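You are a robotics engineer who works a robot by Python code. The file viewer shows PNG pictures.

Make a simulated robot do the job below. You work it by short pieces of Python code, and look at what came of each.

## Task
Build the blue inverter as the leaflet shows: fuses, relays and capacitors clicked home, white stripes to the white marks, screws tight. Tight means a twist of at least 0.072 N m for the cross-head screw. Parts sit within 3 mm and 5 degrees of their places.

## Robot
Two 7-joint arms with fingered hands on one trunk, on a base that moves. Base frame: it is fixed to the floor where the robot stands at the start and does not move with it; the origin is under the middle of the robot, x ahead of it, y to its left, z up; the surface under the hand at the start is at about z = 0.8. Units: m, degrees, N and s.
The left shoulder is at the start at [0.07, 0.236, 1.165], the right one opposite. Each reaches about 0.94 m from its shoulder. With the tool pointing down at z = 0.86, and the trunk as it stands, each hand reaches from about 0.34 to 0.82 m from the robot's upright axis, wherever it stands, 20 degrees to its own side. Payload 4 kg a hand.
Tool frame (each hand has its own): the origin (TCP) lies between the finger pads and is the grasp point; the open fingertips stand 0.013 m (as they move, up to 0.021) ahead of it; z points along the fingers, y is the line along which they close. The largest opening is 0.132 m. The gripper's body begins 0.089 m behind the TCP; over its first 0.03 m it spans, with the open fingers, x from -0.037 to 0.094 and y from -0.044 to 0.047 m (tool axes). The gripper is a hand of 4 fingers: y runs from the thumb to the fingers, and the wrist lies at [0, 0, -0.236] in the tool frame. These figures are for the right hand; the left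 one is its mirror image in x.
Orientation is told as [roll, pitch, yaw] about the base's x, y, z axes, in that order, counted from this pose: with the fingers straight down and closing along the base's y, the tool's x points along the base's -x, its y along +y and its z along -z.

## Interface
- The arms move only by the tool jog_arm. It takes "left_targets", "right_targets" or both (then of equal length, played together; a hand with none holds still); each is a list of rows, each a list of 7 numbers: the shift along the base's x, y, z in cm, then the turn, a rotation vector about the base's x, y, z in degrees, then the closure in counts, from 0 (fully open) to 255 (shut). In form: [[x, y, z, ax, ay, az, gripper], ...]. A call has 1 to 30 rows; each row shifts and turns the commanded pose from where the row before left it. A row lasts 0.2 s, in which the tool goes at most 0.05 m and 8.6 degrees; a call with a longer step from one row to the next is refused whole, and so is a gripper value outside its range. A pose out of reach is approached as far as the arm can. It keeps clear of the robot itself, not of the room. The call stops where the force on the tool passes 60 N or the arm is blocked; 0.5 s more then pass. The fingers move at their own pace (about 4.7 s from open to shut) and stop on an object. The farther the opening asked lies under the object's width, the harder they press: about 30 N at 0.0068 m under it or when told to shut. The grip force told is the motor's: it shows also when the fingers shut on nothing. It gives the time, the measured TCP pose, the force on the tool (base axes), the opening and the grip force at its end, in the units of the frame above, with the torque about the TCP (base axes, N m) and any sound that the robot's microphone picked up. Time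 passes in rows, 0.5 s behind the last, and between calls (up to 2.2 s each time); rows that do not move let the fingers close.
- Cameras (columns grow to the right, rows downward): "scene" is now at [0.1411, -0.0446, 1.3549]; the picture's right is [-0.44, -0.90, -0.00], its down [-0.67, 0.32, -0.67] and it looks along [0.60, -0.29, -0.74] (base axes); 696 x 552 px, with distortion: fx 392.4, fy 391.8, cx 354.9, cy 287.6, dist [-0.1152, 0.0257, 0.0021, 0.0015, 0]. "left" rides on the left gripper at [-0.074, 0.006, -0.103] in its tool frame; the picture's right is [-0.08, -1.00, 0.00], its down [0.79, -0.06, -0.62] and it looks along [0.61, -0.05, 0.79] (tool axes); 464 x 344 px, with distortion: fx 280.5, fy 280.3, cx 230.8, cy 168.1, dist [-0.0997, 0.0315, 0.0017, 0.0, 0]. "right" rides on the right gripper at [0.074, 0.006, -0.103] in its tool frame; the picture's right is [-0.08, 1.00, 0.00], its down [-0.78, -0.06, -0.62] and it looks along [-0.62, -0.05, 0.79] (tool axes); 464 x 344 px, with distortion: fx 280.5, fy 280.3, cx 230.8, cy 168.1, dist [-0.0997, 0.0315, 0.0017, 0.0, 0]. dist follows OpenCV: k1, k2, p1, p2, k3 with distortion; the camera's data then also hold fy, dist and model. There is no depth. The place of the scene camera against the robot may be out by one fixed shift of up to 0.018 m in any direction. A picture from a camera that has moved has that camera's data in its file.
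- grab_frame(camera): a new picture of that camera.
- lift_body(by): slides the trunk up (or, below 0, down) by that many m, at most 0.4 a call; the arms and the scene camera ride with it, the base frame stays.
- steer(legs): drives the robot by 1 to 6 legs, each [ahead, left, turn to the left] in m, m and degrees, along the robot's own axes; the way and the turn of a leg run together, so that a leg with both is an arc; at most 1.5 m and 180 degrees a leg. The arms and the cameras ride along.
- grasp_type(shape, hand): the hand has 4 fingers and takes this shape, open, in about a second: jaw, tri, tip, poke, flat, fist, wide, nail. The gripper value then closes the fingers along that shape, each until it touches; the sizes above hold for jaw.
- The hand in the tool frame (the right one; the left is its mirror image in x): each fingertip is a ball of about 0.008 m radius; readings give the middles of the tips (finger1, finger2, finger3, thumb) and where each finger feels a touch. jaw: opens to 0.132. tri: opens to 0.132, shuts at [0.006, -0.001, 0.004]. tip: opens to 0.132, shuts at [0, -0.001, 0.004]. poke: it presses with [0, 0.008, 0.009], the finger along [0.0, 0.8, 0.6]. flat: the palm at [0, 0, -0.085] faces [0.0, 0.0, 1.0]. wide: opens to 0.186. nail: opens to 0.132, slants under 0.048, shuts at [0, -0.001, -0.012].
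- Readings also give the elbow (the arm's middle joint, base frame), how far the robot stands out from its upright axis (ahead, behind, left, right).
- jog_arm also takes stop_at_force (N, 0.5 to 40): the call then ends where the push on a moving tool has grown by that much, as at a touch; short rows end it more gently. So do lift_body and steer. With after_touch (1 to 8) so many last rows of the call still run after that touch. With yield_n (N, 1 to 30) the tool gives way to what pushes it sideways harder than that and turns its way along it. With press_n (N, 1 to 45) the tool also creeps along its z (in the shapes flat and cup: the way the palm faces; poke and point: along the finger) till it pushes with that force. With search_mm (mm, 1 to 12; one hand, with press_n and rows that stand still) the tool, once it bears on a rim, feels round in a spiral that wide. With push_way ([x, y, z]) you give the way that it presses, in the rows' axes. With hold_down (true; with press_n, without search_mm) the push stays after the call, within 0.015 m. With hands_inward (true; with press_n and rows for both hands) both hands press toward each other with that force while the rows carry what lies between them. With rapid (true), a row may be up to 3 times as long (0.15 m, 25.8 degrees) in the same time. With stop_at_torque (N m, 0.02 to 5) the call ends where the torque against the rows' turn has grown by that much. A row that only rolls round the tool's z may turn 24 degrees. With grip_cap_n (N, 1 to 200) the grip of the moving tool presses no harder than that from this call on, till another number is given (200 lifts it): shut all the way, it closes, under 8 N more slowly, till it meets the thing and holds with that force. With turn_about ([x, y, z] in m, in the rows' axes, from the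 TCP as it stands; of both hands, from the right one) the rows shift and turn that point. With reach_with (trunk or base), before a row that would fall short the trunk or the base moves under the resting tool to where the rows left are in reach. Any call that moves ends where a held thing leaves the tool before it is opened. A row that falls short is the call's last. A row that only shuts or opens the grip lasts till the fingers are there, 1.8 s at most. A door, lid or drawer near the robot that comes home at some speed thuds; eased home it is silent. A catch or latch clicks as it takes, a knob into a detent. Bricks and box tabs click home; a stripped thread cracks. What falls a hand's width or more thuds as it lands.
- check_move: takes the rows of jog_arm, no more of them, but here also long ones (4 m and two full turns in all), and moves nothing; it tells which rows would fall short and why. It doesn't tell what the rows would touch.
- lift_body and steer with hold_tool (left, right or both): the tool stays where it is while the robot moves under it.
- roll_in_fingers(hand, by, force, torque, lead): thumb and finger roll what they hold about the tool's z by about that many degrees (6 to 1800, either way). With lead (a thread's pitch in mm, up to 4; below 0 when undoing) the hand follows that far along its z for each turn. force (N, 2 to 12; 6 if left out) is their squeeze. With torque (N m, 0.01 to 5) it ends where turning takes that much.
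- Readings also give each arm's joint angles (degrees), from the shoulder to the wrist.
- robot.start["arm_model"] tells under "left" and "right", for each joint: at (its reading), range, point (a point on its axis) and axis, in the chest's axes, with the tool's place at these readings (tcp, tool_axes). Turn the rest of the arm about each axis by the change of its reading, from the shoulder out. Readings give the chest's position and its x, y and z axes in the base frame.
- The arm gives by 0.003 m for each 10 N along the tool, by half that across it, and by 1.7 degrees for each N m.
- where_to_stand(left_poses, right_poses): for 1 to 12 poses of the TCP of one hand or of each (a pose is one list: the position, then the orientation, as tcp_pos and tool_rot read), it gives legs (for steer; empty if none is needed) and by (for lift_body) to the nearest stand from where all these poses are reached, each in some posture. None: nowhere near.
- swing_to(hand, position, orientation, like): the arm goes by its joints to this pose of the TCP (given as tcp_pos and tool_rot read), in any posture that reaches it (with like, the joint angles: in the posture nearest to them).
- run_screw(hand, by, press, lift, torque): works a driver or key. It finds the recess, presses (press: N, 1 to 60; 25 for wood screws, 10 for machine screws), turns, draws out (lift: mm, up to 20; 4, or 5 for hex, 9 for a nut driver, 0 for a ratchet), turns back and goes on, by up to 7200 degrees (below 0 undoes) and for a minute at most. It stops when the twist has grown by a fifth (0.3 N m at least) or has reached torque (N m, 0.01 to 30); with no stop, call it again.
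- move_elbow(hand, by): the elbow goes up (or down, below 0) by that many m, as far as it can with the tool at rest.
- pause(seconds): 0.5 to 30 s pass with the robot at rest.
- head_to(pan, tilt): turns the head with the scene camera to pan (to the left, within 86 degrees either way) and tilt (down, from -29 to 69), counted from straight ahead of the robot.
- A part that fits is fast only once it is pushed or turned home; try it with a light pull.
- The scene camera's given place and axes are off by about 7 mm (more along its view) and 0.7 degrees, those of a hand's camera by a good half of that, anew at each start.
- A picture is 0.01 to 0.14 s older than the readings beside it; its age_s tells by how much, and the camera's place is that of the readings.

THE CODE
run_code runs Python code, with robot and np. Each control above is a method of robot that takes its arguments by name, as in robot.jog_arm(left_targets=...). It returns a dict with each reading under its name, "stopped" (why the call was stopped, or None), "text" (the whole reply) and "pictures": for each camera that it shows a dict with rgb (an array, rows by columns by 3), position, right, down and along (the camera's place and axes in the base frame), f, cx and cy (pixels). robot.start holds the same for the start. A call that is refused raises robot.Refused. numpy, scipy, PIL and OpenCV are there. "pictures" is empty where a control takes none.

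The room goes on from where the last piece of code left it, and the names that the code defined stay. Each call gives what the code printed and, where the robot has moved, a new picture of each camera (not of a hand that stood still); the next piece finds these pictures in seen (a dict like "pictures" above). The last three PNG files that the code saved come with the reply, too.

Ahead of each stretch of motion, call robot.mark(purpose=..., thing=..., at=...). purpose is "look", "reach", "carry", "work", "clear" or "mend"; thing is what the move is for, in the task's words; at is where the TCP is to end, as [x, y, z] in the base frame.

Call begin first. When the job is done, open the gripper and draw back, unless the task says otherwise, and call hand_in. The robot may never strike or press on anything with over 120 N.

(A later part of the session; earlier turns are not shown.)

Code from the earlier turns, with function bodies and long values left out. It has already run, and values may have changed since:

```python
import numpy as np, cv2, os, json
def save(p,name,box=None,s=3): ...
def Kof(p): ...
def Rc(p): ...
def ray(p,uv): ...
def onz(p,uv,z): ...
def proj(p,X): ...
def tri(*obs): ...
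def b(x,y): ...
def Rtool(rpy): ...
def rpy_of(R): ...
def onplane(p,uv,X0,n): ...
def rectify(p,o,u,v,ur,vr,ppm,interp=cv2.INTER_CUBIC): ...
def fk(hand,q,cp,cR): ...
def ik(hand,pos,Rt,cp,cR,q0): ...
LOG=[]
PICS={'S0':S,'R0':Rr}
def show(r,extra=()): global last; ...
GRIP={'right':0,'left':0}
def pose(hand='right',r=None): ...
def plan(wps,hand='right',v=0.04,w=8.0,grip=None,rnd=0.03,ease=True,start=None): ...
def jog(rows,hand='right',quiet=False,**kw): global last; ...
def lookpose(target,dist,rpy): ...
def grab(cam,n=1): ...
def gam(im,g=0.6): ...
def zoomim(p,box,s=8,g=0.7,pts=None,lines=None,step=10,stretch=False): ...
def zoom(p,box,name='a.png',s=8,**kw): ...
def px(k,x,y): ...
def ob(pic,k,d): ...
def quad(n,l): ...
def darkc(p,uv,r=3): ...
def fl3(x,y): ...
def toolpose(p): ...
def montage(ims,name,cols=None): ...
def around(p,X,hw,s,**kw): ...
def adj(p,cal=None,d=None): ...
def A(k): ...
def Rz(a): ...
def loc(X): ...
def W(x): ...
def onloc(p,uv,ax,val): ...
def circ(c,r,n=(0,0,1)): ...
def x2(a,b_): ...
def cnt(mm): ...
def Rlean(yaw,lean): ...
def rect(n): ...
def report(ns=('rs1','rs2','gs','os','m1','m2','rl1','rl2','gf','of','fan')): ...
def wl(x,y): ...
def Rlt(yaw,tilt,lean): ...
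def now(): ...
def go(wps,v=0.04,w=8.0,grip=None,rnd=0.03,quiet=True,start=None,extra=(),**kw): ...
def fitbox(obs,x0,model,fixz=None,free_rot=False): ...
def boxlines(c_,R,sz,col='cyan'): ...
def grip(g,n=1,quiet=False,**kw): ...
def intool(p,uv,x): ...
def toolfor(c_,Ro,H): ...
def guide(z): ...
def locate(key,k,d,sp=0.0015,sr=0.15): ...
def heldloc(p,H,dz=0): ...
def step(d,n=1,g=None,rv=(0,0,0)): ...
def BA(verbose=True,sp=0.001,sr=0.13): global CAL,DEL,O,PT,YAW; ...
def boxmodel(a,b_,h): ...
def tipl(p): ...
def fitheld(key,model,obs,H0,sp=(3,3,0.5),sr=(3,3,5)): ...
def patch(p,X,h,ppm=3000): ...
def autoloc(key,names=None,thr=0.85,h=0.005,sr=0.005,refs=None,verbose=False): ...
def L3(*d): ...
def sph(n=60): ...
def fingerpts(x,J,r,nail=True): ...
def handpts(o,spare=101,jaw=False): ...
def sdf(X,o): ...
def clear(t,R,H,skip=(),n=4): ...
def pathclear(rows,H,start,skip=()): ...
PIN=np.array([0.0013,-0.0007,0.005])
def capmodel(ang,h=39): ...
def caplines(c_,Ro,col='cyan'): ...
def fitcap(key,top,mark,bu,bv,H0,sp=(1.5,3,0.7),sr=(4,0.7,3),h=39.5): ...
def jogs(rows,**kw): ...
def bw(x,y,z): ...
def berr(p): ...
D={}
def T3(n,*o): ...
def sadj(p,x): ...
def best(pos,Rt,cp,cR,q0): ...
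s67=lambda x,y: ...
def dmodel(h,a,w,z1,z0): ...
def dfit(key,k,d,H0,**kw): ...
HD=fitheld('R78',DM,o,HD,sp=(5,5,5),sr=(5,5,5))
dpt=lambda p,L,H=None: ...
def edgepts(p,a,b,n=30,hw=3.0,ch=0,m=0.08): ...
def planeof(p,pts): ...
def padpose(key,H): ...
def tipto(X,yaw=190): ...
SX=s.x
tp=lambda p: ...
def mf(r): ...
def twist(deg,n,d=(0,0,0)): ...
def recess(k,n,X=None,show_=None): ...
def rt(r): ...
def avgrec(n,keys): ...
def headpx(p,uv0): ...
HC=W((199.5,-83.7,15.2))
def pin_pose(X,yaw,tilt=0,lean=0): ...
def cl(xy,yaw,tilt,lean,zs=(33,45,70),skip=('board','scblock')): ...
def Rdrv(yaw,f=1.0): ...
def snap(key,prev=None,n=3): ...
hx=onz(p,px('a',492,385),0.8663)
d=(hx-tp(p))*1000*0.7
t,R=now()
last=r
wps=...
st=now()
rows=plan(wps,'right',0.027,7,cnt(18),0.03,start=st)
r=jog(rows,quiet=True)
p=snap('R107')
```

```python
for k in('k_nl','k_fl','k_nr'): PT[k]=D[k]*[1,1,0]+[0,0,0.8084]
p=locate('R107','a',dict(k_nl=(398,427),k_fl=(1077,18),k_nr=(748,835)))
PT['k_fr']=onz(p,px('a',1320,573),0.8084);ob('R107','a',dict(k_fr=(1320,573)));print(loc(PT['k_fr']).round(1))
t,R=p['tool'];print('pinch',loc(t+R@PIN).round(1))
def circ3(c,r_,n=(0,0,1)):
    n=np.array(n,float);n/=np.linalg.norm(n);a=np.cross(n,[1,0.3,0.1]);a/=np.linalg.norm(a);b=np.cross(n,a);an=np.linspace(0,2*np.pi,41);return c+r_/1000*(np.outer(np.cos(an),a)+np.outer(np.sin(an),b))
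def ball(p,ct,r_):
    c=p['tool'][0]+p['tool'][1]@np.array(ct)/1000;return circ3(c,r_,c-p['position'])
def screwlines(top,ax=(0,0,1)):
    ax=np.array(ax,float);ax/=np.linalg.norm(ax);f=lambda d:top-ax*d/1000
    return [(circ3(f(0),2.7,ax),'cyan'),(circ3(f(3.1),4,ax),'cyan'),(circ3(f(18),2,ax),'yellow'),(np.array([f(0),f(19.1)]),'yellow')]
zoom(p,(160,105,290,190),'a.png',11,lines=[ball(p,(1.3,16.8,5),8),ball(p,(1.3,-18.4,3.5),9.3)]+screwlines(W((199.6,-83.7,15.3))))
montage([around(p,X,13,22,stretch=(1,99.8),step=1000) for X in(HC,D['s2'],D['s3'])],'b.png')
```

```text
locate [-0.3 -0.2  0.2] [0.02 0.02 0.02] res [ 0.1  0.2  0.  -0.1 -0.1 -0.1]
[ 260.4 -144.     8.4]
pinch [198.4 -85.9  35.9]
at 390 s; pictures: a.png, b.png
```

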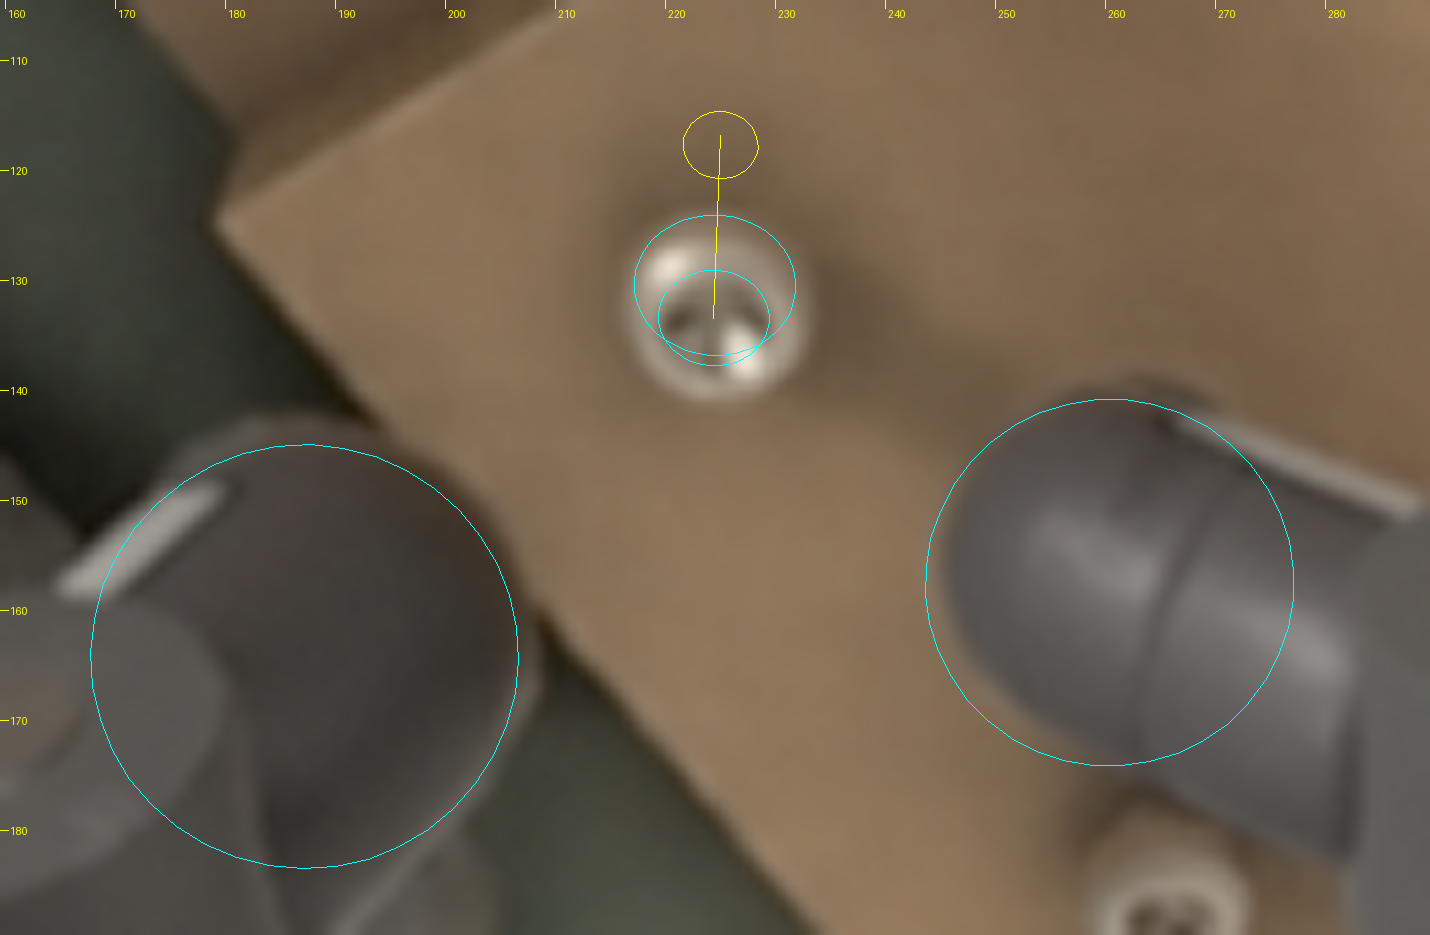

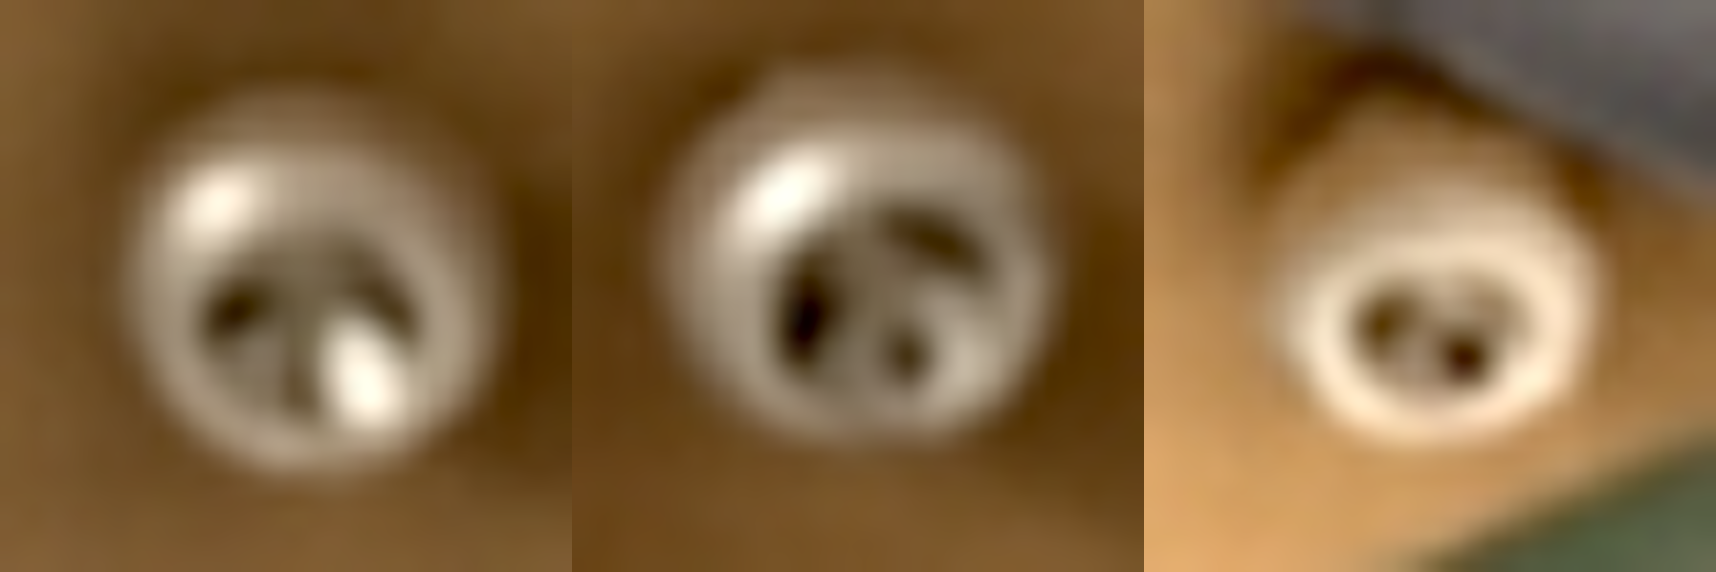

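```python
PIN=np.array([1.5,-0.3,5])/1000
pn=lambda p:p['tool'][0]+p['tool'][1]@PIN
hd=onz(p,px('a',718,337),0.8153);print(loc(hd).round(1));d=(hd-pn(p))*1000;d[2]=-8
r=jog(step(d,2)+step((0,0,-7),2)+step((0,0,-6),6),quiet=True,stop_at_force=3);print(r.get('right_touch'),r['right_fingertips'])
p=snap('R108','R107');p=autoloc('R108',['k_nl','k_fl','k_fr','k_nr'],refs=['R107'],h=0.004,thr=0.9,verbose=True);print(loc(pn(p)).round(1))
zoom(p,(160,115,290,200),'a.png',10,lines=screwlines(hd),pts=[pn(p)*[1,1,0]+[0,0,0.8153]])
```

```text
[199.2 -84.7  15.3]
t 391.7 [0.7495, -0.3476, 0.8257] [0.0, 0.3, -109.8] F [0.2, -0.1, 1.7] open 0.0185 stopped in row 5 (right hand): the force on the tool changed by as much as was asked; the commanded pose now lies on the row's line, as far along as the tool got
[None, None, None, [-0.0017, -0.0205, 0.0133]] [[0.0229, 0.1012, -0.011], [0.0002, 0.0168, 0.0051], [-0.0226, 0.1021, -0.012], [0.0006, -0.0179, 0.0028]]
k_fl R107 0.99 -1.2 1.0
k_fr R107 0.99 -1.1 0.4
k_nr R107 0.99 -1.7 0.2
autoloc 3 [ 1.2 -1.4 -0.8] [ 0.02 -0.   -0.02] res [0.1 0.1 0. ]
[199.1 -84.2  21.5]
at 392 s; pictures: scene, right, a.png
```

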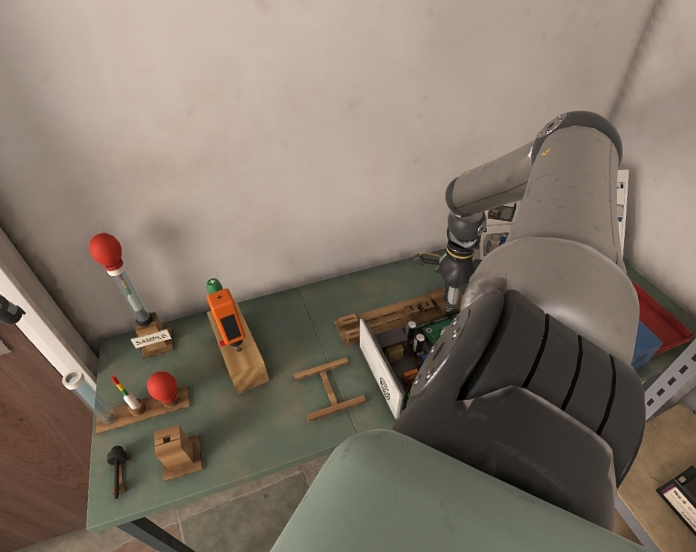

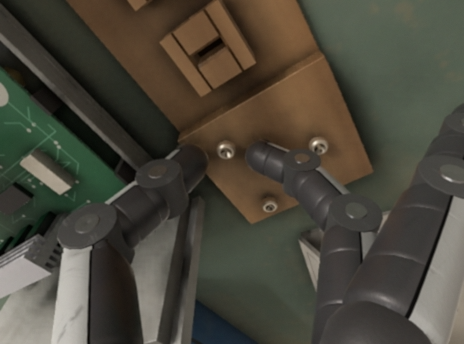

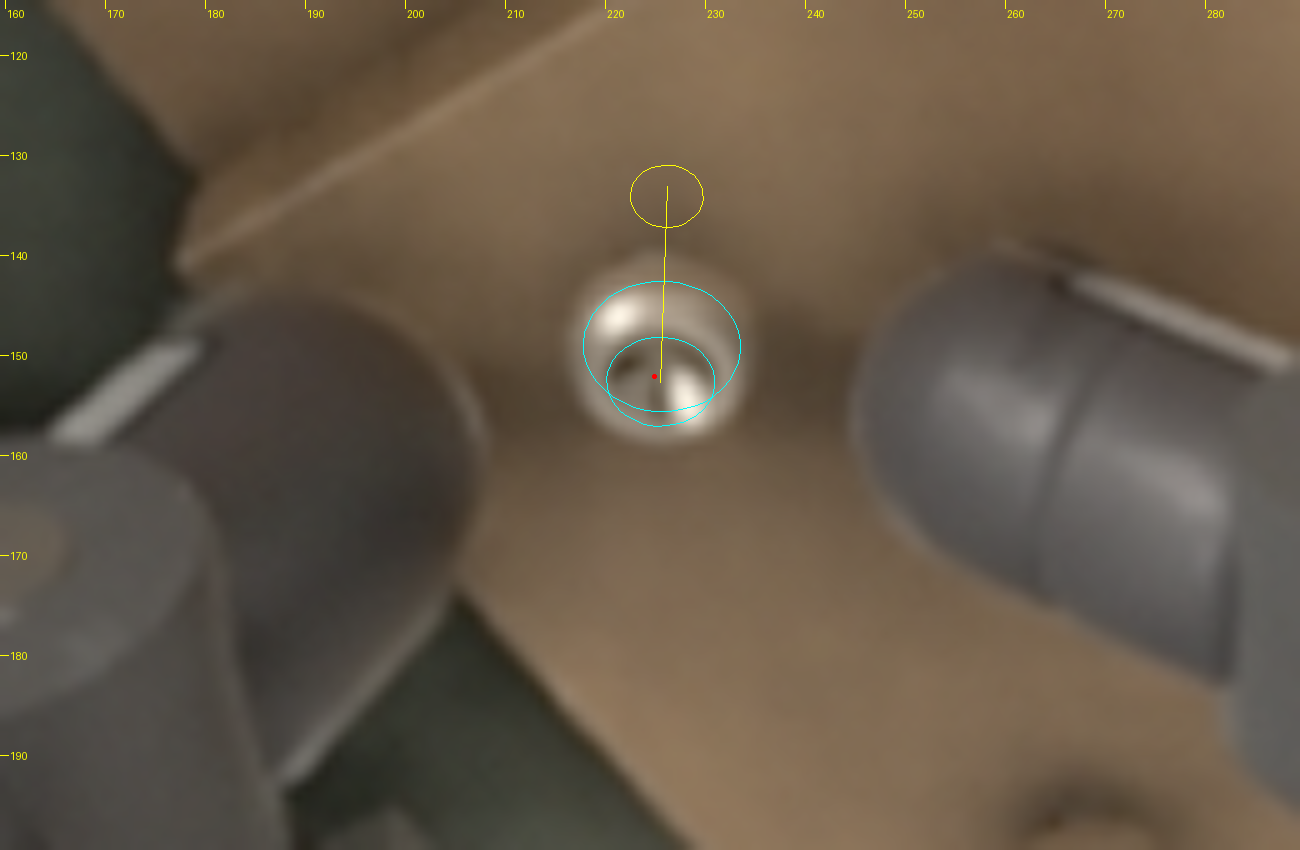

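```python
ft=np.array([l['right_fingertips'] for l in LOG if l.get('right_opening',0)>0.13 and l.get('right_shape')=='jaw']);print(len(ft),ft.mean(0)*1000)
q=adj(PICS['R62'])
def bl(q,dx,dz,col): return [(ball(q,(x+dx,y,z+dz),r_),col) for x,y,z,r_ in((23,74,5.5,7.8),(0,74,5.5,7.8),(-23,74,5.5,7.8),(0,-76,4,9.6))]
zoom(q,(330,75,440,200),'a.png',9,g=0.5,lines=bl(q,1.5,0,'cyan')+bl(q,-1.3,4,'red'))
zoom(q,(50,135,130,205),'b.png',9,g=0.5,lines=bl(q,1.5,0,'cyan')+bl(q,-1.3,4,'red'))
for l in LOG:
    if l.get('right_touch') and l['time']<200: print(l['time'],np.round(loc(np.array(l['right_tcp_pos'])),0),[None if x is None else np.round(np.array(x)*1000).tolist() for x in l['right_touch']])
```

```text
8 [[ 23.625   74.6875   5.0625]
 [ -0.475   73.4875   5.4375]
 [-22.95    74.4125   5.425 ]
 [  0.825  -74.5375   4.3125]]
30.3 [355. 113.  39.] [None, None, [-19.0, 112.0, -12.0], None]
30.8 [355. 113.  40.] [None, None, [-18.0, 112.0, -11.0], None]
35.7 [345. 168.  44.] [[30.0, 93.0, -3.0], [-1.0, 25.0, 5.0], None, [0.0, -25.0, 4.0]]
40.8 [ 30. 125.  95.] [None, [-0.0, 26.0, 5.0], None, [-0.0, -25.0, 3.0]]
43.1 [ 29. 134.  85.] [None, [0.0, 25.0, 5.0], None, [-2.0, -27.0, 4.0]]
45.9 [ 31. 134.  56.] [None, [0.0, 25.0, 6.0], None, [-1.0, -26.0, 4.0]]
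47.1 [ 29. 135.  55.] [None, [-0.0, 25.0, 5.0], None, [-1.0, -27.0, 4.0]]
48.4 [ 29. 135.  55.] [None, [-0.0, 24.0, 5.0], None, [-2.0, -26.0, 4.0]]
61.0 [243. 155.  33.] [None, [0.0, 4.0, 4.0], None, [0.0, -5.0, 2.0]]
63.1 [241. 157.  74.] [None, [0.0, 3.0, 3.0], None, [1.0, -5.0, 3.0]]
69.5 [ 3. 96. 60.] [None, [0.0, 3.0, 4.0], None, [-0.0, -5.0, 3.0]]
71.3 [ 4. 98. 52.] [None, [1.0, 3.0, 4.0], None, [-1.0, -5.0, 2.0]]
73.4 [ 4. 97. 47.] [None, [-0.0, 4.0, 4.0], None, [-0.0, -5.0, 2.0]]
75.1 [ 3. 98. 42.] [None, [-0.0, 3.0, 4.0], None, [0.0, -5.0, 3.0]]
76.4 [ 4. 98. 44.] [None, [0.0, 4.0, 5.0], None, [-0.0, -5.0, 2.0]]
87.7 [200. 160.  33.] [None, [0.0, 5.0, 5.0], None, [1.0, -4.0, 3.0]]
89.0 [206. 168.  72.] [None, [0.0, 5.0, 4.0], None, [0.0, -4.0, 2.0]]
95.2 [36. 94. 61.] [None, [0.0, 5.0, 5.0], None, [0.0, -4.0, 4.0]]
96.9 [41. 93. 49.] [None, [-0.0, 6.0, 4.0], None, [0.0, -4.0, 3.0]]
98.7 [40. 94. 42.] [None, [0.0, 5.0, 4.0], None, [0.0, -4.0, 2.0]]
99.9 [39. 93. 46.] [None, [0.0, 5.0, 4.0], None, [-0.0, -4.0, 3.0]]
109.7 [220.   1.  52.] [None, [2.0, 10.0, 5.0], None, [0.0, -12.0, 3.0]]
111.2 [196.   6.  91.] [None, [1.0, 9.0, 4.0], None, [-1.0, -11.0, 4.0]]
113.1 [135.  49.  78.] [None, [1.0, 10.0, 5.0], None, [-2.0, -11.0, 3.0]]
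115.5 [138.  50.  69.] [None, [0.0, 10.0, 5.0], None, [-0.0, -12.0, 3.0]]
116.7 [137.  51.  66.] [None, [2.0, 11.0, 5.0], None, [0.0, -11.0, 3.0]]
118.5 [138.  48.  60.] [None, [1.0, 12.0, 5.0], None, [-0.0, -11.0, 3.0]]
119.8 [137.  49.  64.] [None, [1.0, 10.0, 5.0], None, [0.0, -10.0, 3.0]]
127.7 [220. -39.  49.] [None, [0.0, 10.0, 5.0], None, [0.0, -12.0, 3.0]]
128.9 [217. -39.  89.] [None, [1.0, 10.0, 4.0], None, [-0.0, -12.0, 3.0]]
134.4 [96. 49. 75.] [None, [-0.0, 10.0, 6.0], None, [0.0, -12.0, 3.0]]
136.3 [97. 48. 67.] [None, [-0.0, 10.0, 5.0], None, [-1.0, -11.0, 3.0]]
137.8 [98. 49. 58.] [None, [-0.0, 10.0, 5.0], None, [0.0, -12.0, 3.0]]
139.0 [98. 48. 61.] [None, [-0.0, 10.0, 5.0], None, [0.0, -12.0, 3.0]]
152.9 [221. 100.  34.] [None, [0.0, 13.0, 5.0], None, [-1.0, -14.0, 3.0]]
154.2 [223. 100.  72.] [None, [-0.0, 12.0, 4.0], None, [-0.0, -14.0, 3.0]]
159.7 [ 6. 49. 68.] [None, [0.0, 11.0, 6.0], None, [0.0, -14.0, 4.0]]
161.9 [ 6. 48. 54.] [None, [0.0, 13.0, 5.0], None, [0.0, -14.0, 3.0]]
163.7 [ 7. 48. 47.] [None, [-0.0, 12.0, 4.0], None, [-0.0, -12.0, 3.0]]
165.0 [ 5. 48. 49.] [None, [0.0, 12.0, 5.0], None, [-0.0, -14.0, 3.0]]
173.4 [218.  54.  34.] [None, [0.0, 14.0, 4.0], None, [-0.0, -12.0, 3.0]]
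174.7 [218.  54.  74.] [None, [-0.0, 14.0, 6.0], None, [1.0, -12.0, 2.0]]
177.6 [50. 51. 64.] [None, [0.0, 14.0, 5.0], None, [0.0, -12.0, 3.0]]
180.0 [50. 50. 55.] [None, [0.0, 14.0, 5.0], None, [-0.0, -12.0, 3.0]]
181.7 [50. 49. 54.] [None, [1.0, 14.0, 4.0], None, [-0.0, -12.0, 3.0]]
183.6 [51. 50. 46.] [None, [-0.0, 14.0, 4.0], None, [0.0, -12.0, 2.0]]
184.8 [50. 49. 47.] [None, [0.0, 14.0, 4.0], None, [-0.0, -11.0, 4.0]]
185.4 [51. 49. 47.] [None, [-1.0, 13.0, 5.0], None, [-0.0, -13.0, 3.0]]
186.2 [50. 47. 48.] [None, None, None, [-7.0, -36.0, -4.0]]
196.8 [ 89. 284.  42.] [[23.0, 8.0, 4.0], [-0.0, 8.0, 4.0], [-23.0, 10.0, 5.0], [0.0, -8.0, 4.0]]
198.1 [ 90. 283.  81.] [[23.0, 8.0, 4.0], [0.0, 8.0, 4.0], [-22.0, 9.0, 4.0], [-1.0, -9.0, 4.0]]
at 392 s; pictures: a.png, b.png
```

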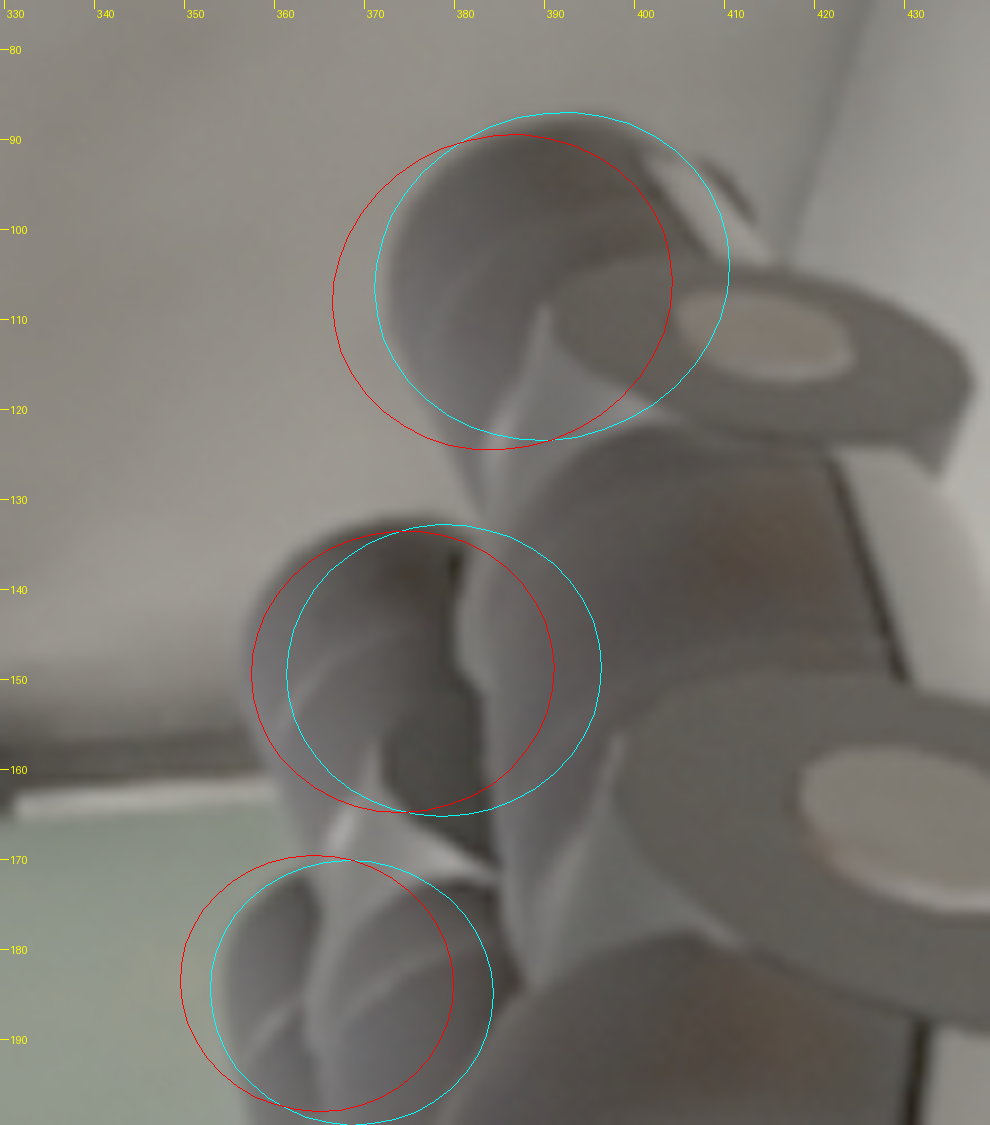

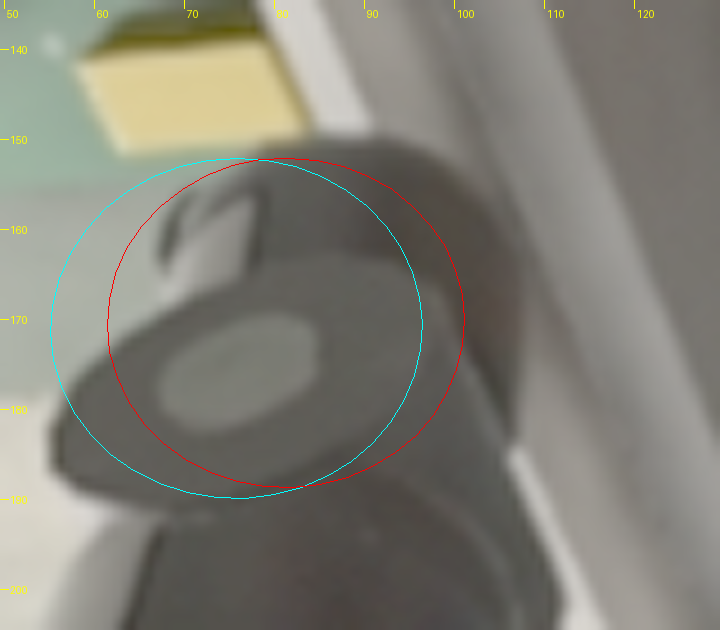

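```python
q=adj(PICS['R1'])
zoom(q,(330,75,440,200),'a.png',8,g=0.5,lines=bl(q,1.5,0,'cyan')+bl(q,-1.3,4,'red'))
zoom(q,(45,135,125,205),'b.png',8,g=0.5,lines=bl(q,1.5,0,'cyan')+bl(q,-1.3,4,'red'))
S=sadj(grab('scene',6),SX);zoom(S,(425,275,475,325),'c.png',20,stretch=(1,99.8),lines=[ball(p,(1.5,-18.4,3.5),10),np.array([PT[k] for k in('k_nl','k_fl','k_fr','k_nr','k_nl')])])
print(last['text'])
```

```text
time: 391.7
left_tcp_pos: [0.3868, 0.3248, 1.276]
left_tool_rot: [0.1, 0.2, 48.3]
left_force: [0.5, 0.0, 1.2]
left_ft_torque: [0.01, 0.0, 0.02]
left_opening: 0.1318
left_grip_force: 0.0
left_shape: jaw
left_fingertips: [[-0.0228, 0.0741, 0.0055], [0.0004, 0.0743, 0.006], [0.0223, 0.0736, 0.0055], [0.0002, -0.0757, 0.0041]]
left_joint angles: [138.4, -1.7, -107.7, 78.4, -83.7, 51.0, -104.9]
left_elbow: [0.0861, 0.3547, 1.5566]
right_tcp_pos: [0.7495, -0.3476, 0.8257]
right_tool_rot: [0.0, 0.3, -109.8]
right_force: [0.2, -0.1, 1.7]
right_ft_torque: [0.01, 0.03, 0.01]
right_opening: 0.0185
right_grip_force: 0.0
right_shape: tip
right_fingertips: [[0.0229, 0.1012, -0.011], [0.0002, 0.0168, 0.0051], [-0.0226, 0.1021, -0.012], [0.0006, -0.0179, 0.0028]]
right_touch: [-, -, -, [-0.0017, -0.0205, 0.0133]]
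right_joint angles: [18.3, 96.9, -70.4, 69.6, -41.0, 22.5, 142.7]
right_elbow: [0.5137, -0.3333, 1.3207]
right joints allow a turn about the tool's z of: [30.0, -360.0]
trunk travel left (down, up): [-0.785, 0.155]
robot x, y, heading: [0.0262, 0.0012, 48.5]
stands out: [0.583, 0.288, 0.295, 0.886]
chest position: [0.032, -0.0025, 1.3047]
chest axes: [[0.6649, 0.7469, -0.0023], [-0.7469, 0.6649, 0.0027], [0.0035, -0.0001, 1.0]]
head pan, tilt: [-60.9, 43.9]
stopped in row 5 (right hand): the force on the tool changed by as much as was asked; the commanded pose now lies on the row's line, as far along as the tool got
at 392 s; pictures: a.png, b.png, c.png
```

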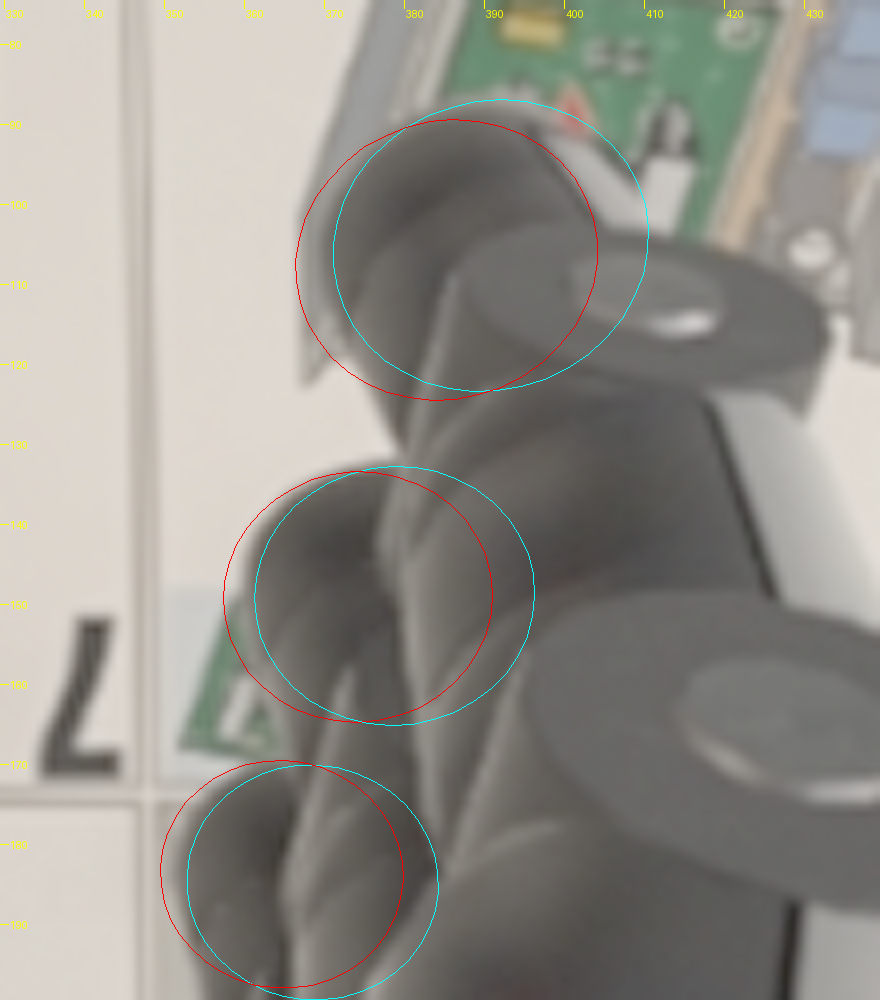

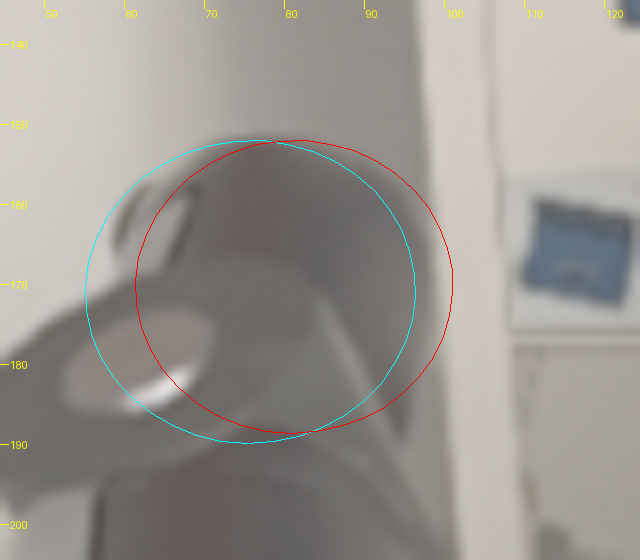

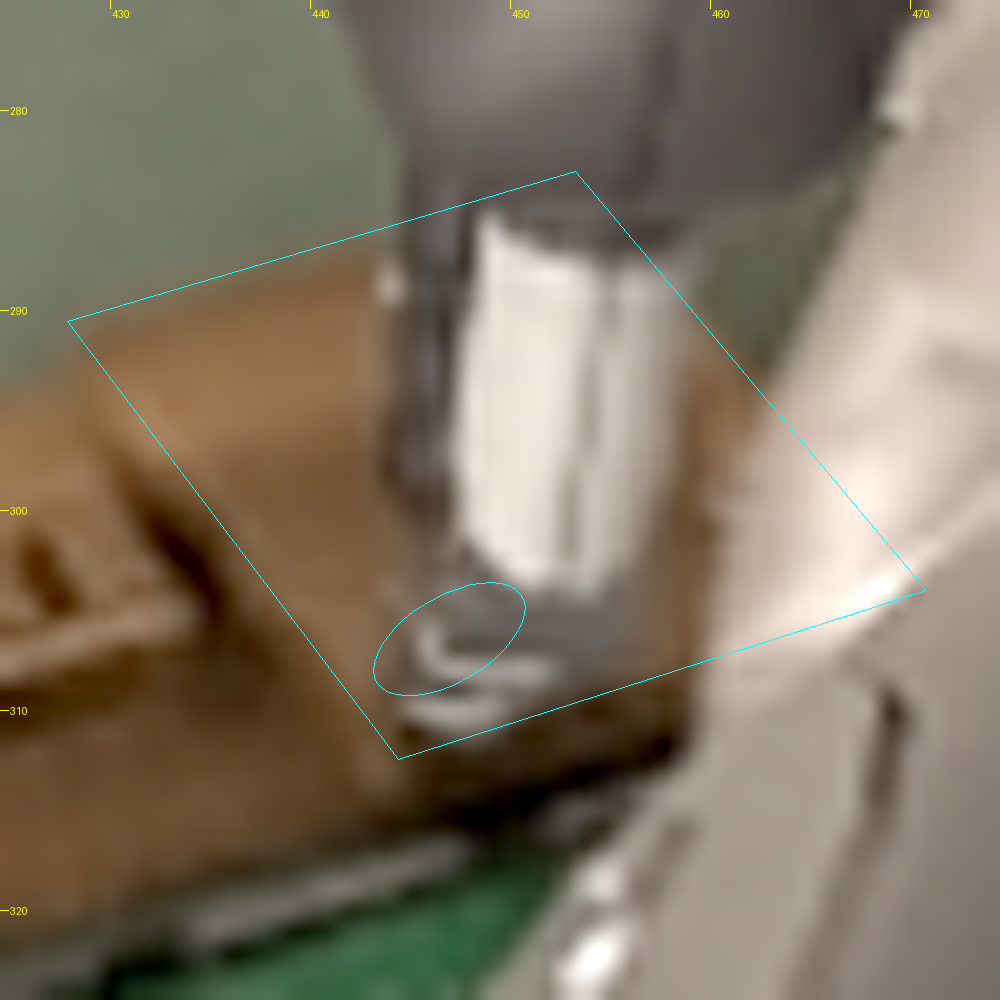

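```python
r=grip(255,quiet=False,grip_cap_n=5)
p=snap('R109','R108');p=autoloc('R109',['k_nl','k_fl','k_fr','k_nr'],refs=['R107'],h=0.004,thr=0.9);print(loc(pn(p)).round(1))
zoom(p,(180,120,280,190),'a.png',13,lines=screwlines(hd))
```

```text
time: 393.2
right_tcp_pos: [0.7498, -0.349, 0.8281]
right_tool_rot: [-0.1, 0.3, -109.9]
right_force: [0.7, -0.5, 3.4]
right_mean force: [-0.37, -0.07, 1.7]
right_ft_torque: [-0.05, -0.01, 0.02]
right_opening: 0.0037
right_grip_force: 4.5
right_shape: tip
right_fingertips: [[0.0227, 0.0955, -0.0046], [0.0003, 0.0071, 0.0046], [-0.0235, 0.0951, -0.0072], [0.0, -0.0116, 0.0028]]
right_touch: [-, [0.002, 0.0016, 0.0075], -, [0.0015, -0.0063, 0.0086]]
right_joint angles: [18.3, 97.0, -70.5, 69.6, -41.0, 22.5, 142.7]
right_elbow: [0.5137, -0.3333, 1.3207]
right joints allow a turn about the tool's z of: [30.0, -360.0]
autoloc 4 [ 1.   0.2 -0.5] [0.02 0.02 0.03] res [0.3 0.2 0.  0.2]
[198.7 -84.9  22.2]
at 393 s; pictures: scene, right, a.png
```

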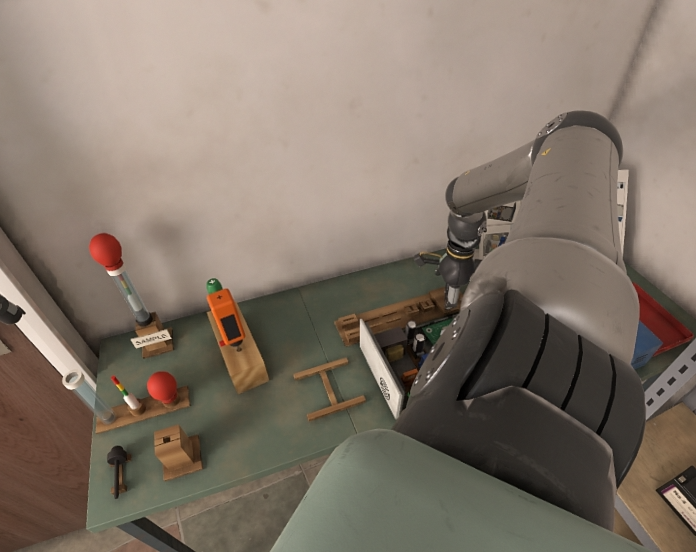

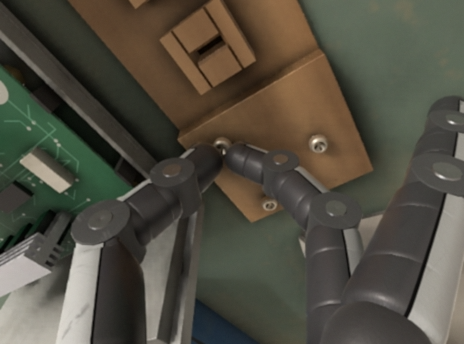

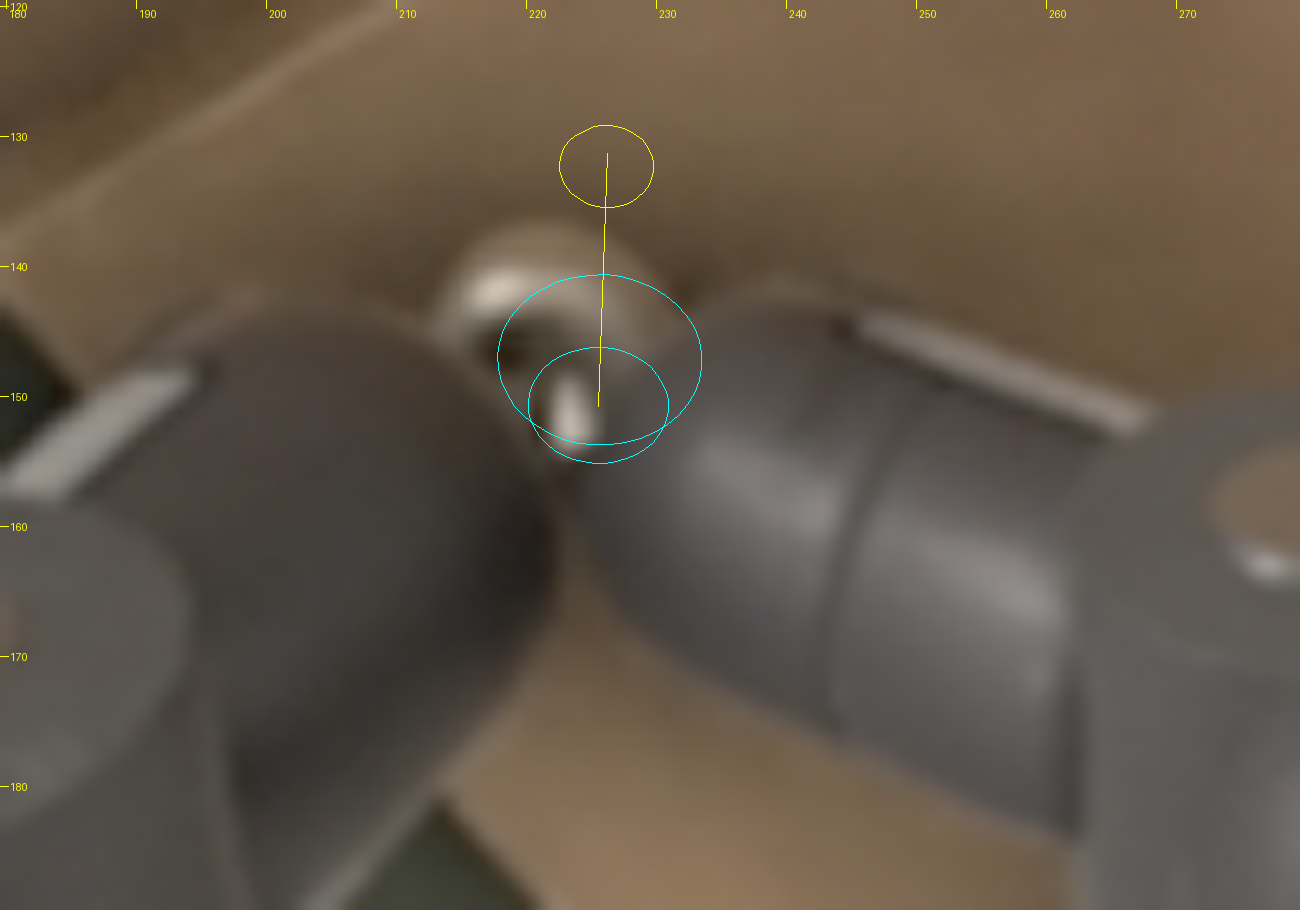

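```python
t,R=p['tool'];h2=onz(p,px('a',535,385),0.8153);print('head in tool',(R.T@(h2-t)*1000).round(1),loc(h2).round(1))
robot.mark(purpose='mend',thing='first cross-head screw',at=[float(x) for x in t])
r=grip(cnt(14),quiet=True);print(r.get('right_touch'),r['right_fingertips'],r['right_mean force'])
p=snap('R110','R109');p=autoloc('R110',['k_nl','k_fl','k_fr','k_nr'],refs=['R107'],h=0.004,thr=0.9);print(loc(pn(p)).round(1))
zoom(p,(180,120,280,190),'a.png',13,lines=screwlines(HC))
```

```text
head in tool [ 3.1 -2.3 11.9] [197.7 -82.6  15.3]
t 395.2 [0.75, -0.3485, 0.8276] [-0.1, 0.3, -109.9] F [-0.6, -0.3, 3.2] open 0.0132 None
[None, None, None, [-0.0026, -0.0193, 0.015]] [[0.0228, 0.0996, -0.0103], [-0.0003, 0.015, 0.0042], [-0.0237, 0.1004, -0.0107], [0.0001, -0.0164, 0.0039]] [-0.37, -0.44, 1.57]
autoloc 4 [ 1.   0.  -0.5] [0.01 0.03 0.09] res [0.9 0.4 0.1 0.3]
[199.  -84.7  21.7]
at 395 s; pictures: scene, right, a.png
```

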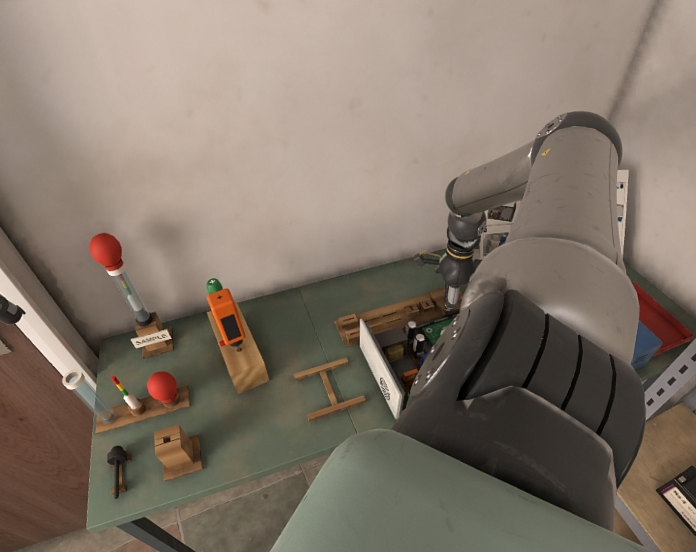

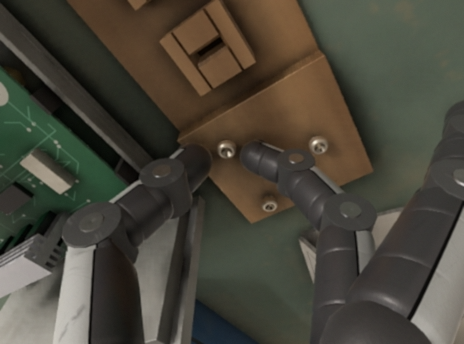

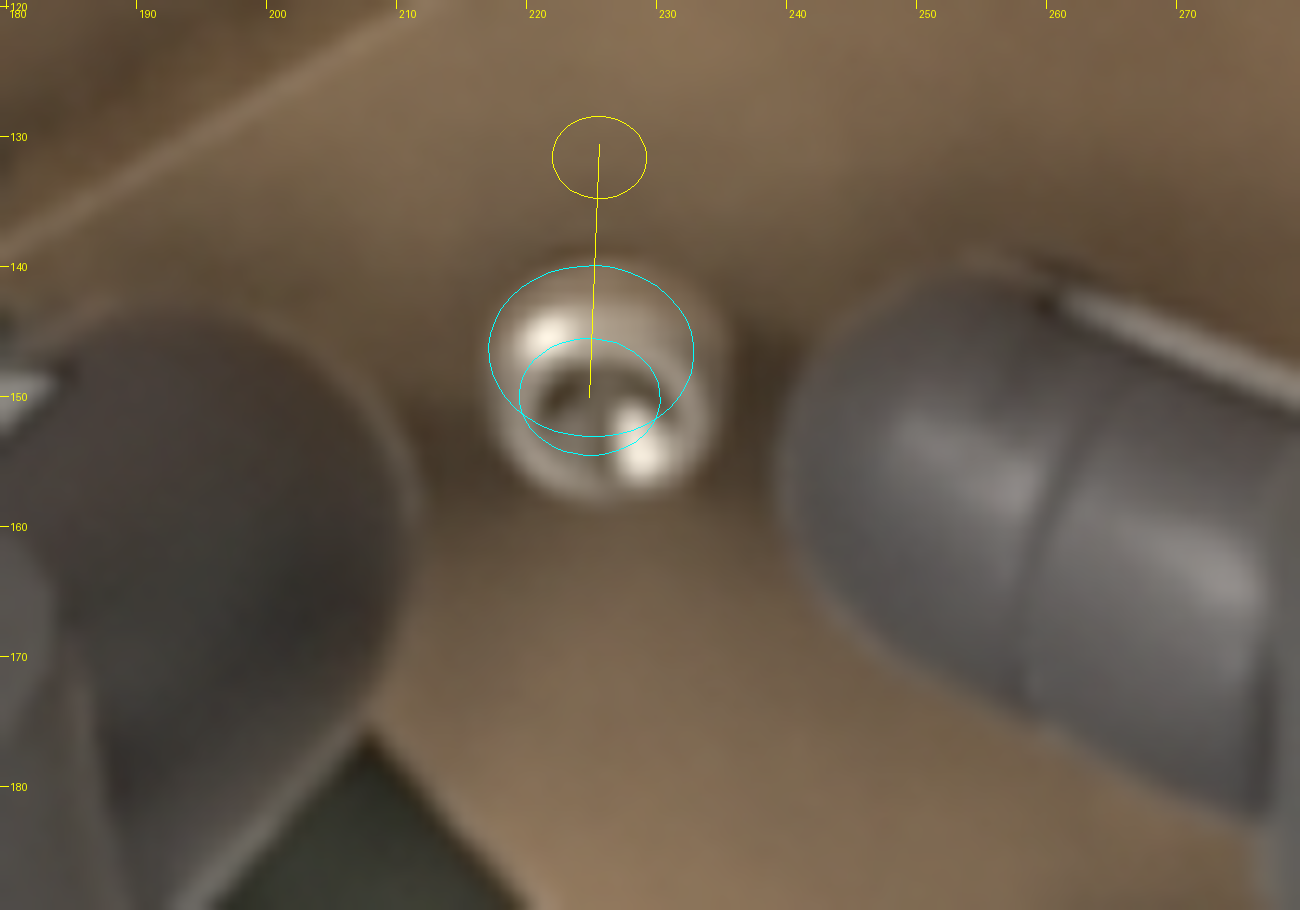

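```python
t,R=p['tool'];h2=onz(p,px('a',605,420),0.8153);ht=R.T@(h2-t)*1000;print('head in tool',ht.round(1),loc(h2).round(1))
HP=np.array([-0.3,-1.2])
d=R@np.r_[ht[:2]-HP,0]+[0,0,0.5]
r=jog(step(d,2)+step((0,0,0),2),quiet=True);print(r['right_mean force'])
r=grip(255,quiet=False,grip_cap_n=5)
p=snap('R111','R110');p=autoloc('R111',['k_fl','k_fr','k_nr'],refs=['R107'],h=0.004,thr=0.9);print(loc(pn(p)).round(1))
zoom(p,(180,120,280,190),'a.png',13,lines=screwlines(HC))
```

```text
head in tool [ 1.6  0.2 11.4] [199.5 -84.8  15.3]
t 396.1 [0.7529, -0.3475, 0.8276] [-0.3, 0.2, -109.9] F [0.0, -1.0, 1.4] open 0.0132 None
[-0.61, -0.43, 1.89]
time: 397.4
right_tcp_pos: [0.7517, -0.3479, 0.8283]
right_tool_rot: [-0.1, 0.2, -109.9]
right_force: [-0.4, -0.2, 4.1]
right_mean force: [-0.69, -0.24, 2.33]
right_ft_torque: [-0.01, -0.01, 0.01]
right_opening: 0.0039
right_grip_force: 5.0
right_shape: tip
right_fingertips: [[0.0232, 0.0932, -0.0042], [0.0002, 0.006, 0.0039], [-0.0228, 0.0926, -0.0042], [0.0003, -0.0098, 0.0023]]
right_touch: [-, [-0.0006, 0.0031, 0.0081], -, [0.0001, -0.0041, 0.0066]]
right_joint angles: [18.4, 96.6, -69.6, 68.8, -42.2, 22.5, 142.0]
right_elbow: [0.5169, -0.3348, 1.3192]
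right joints allow a turn about the tool's z of: [30.0, -360.0]
autoloc 3 [0.2 0.  0.1] [-0.01 -0.02  0.07] res [0.2 0.2 0.1]
[201.6 -83.9  23.5]
at 397 s; pictures: scene, right, a.png
```

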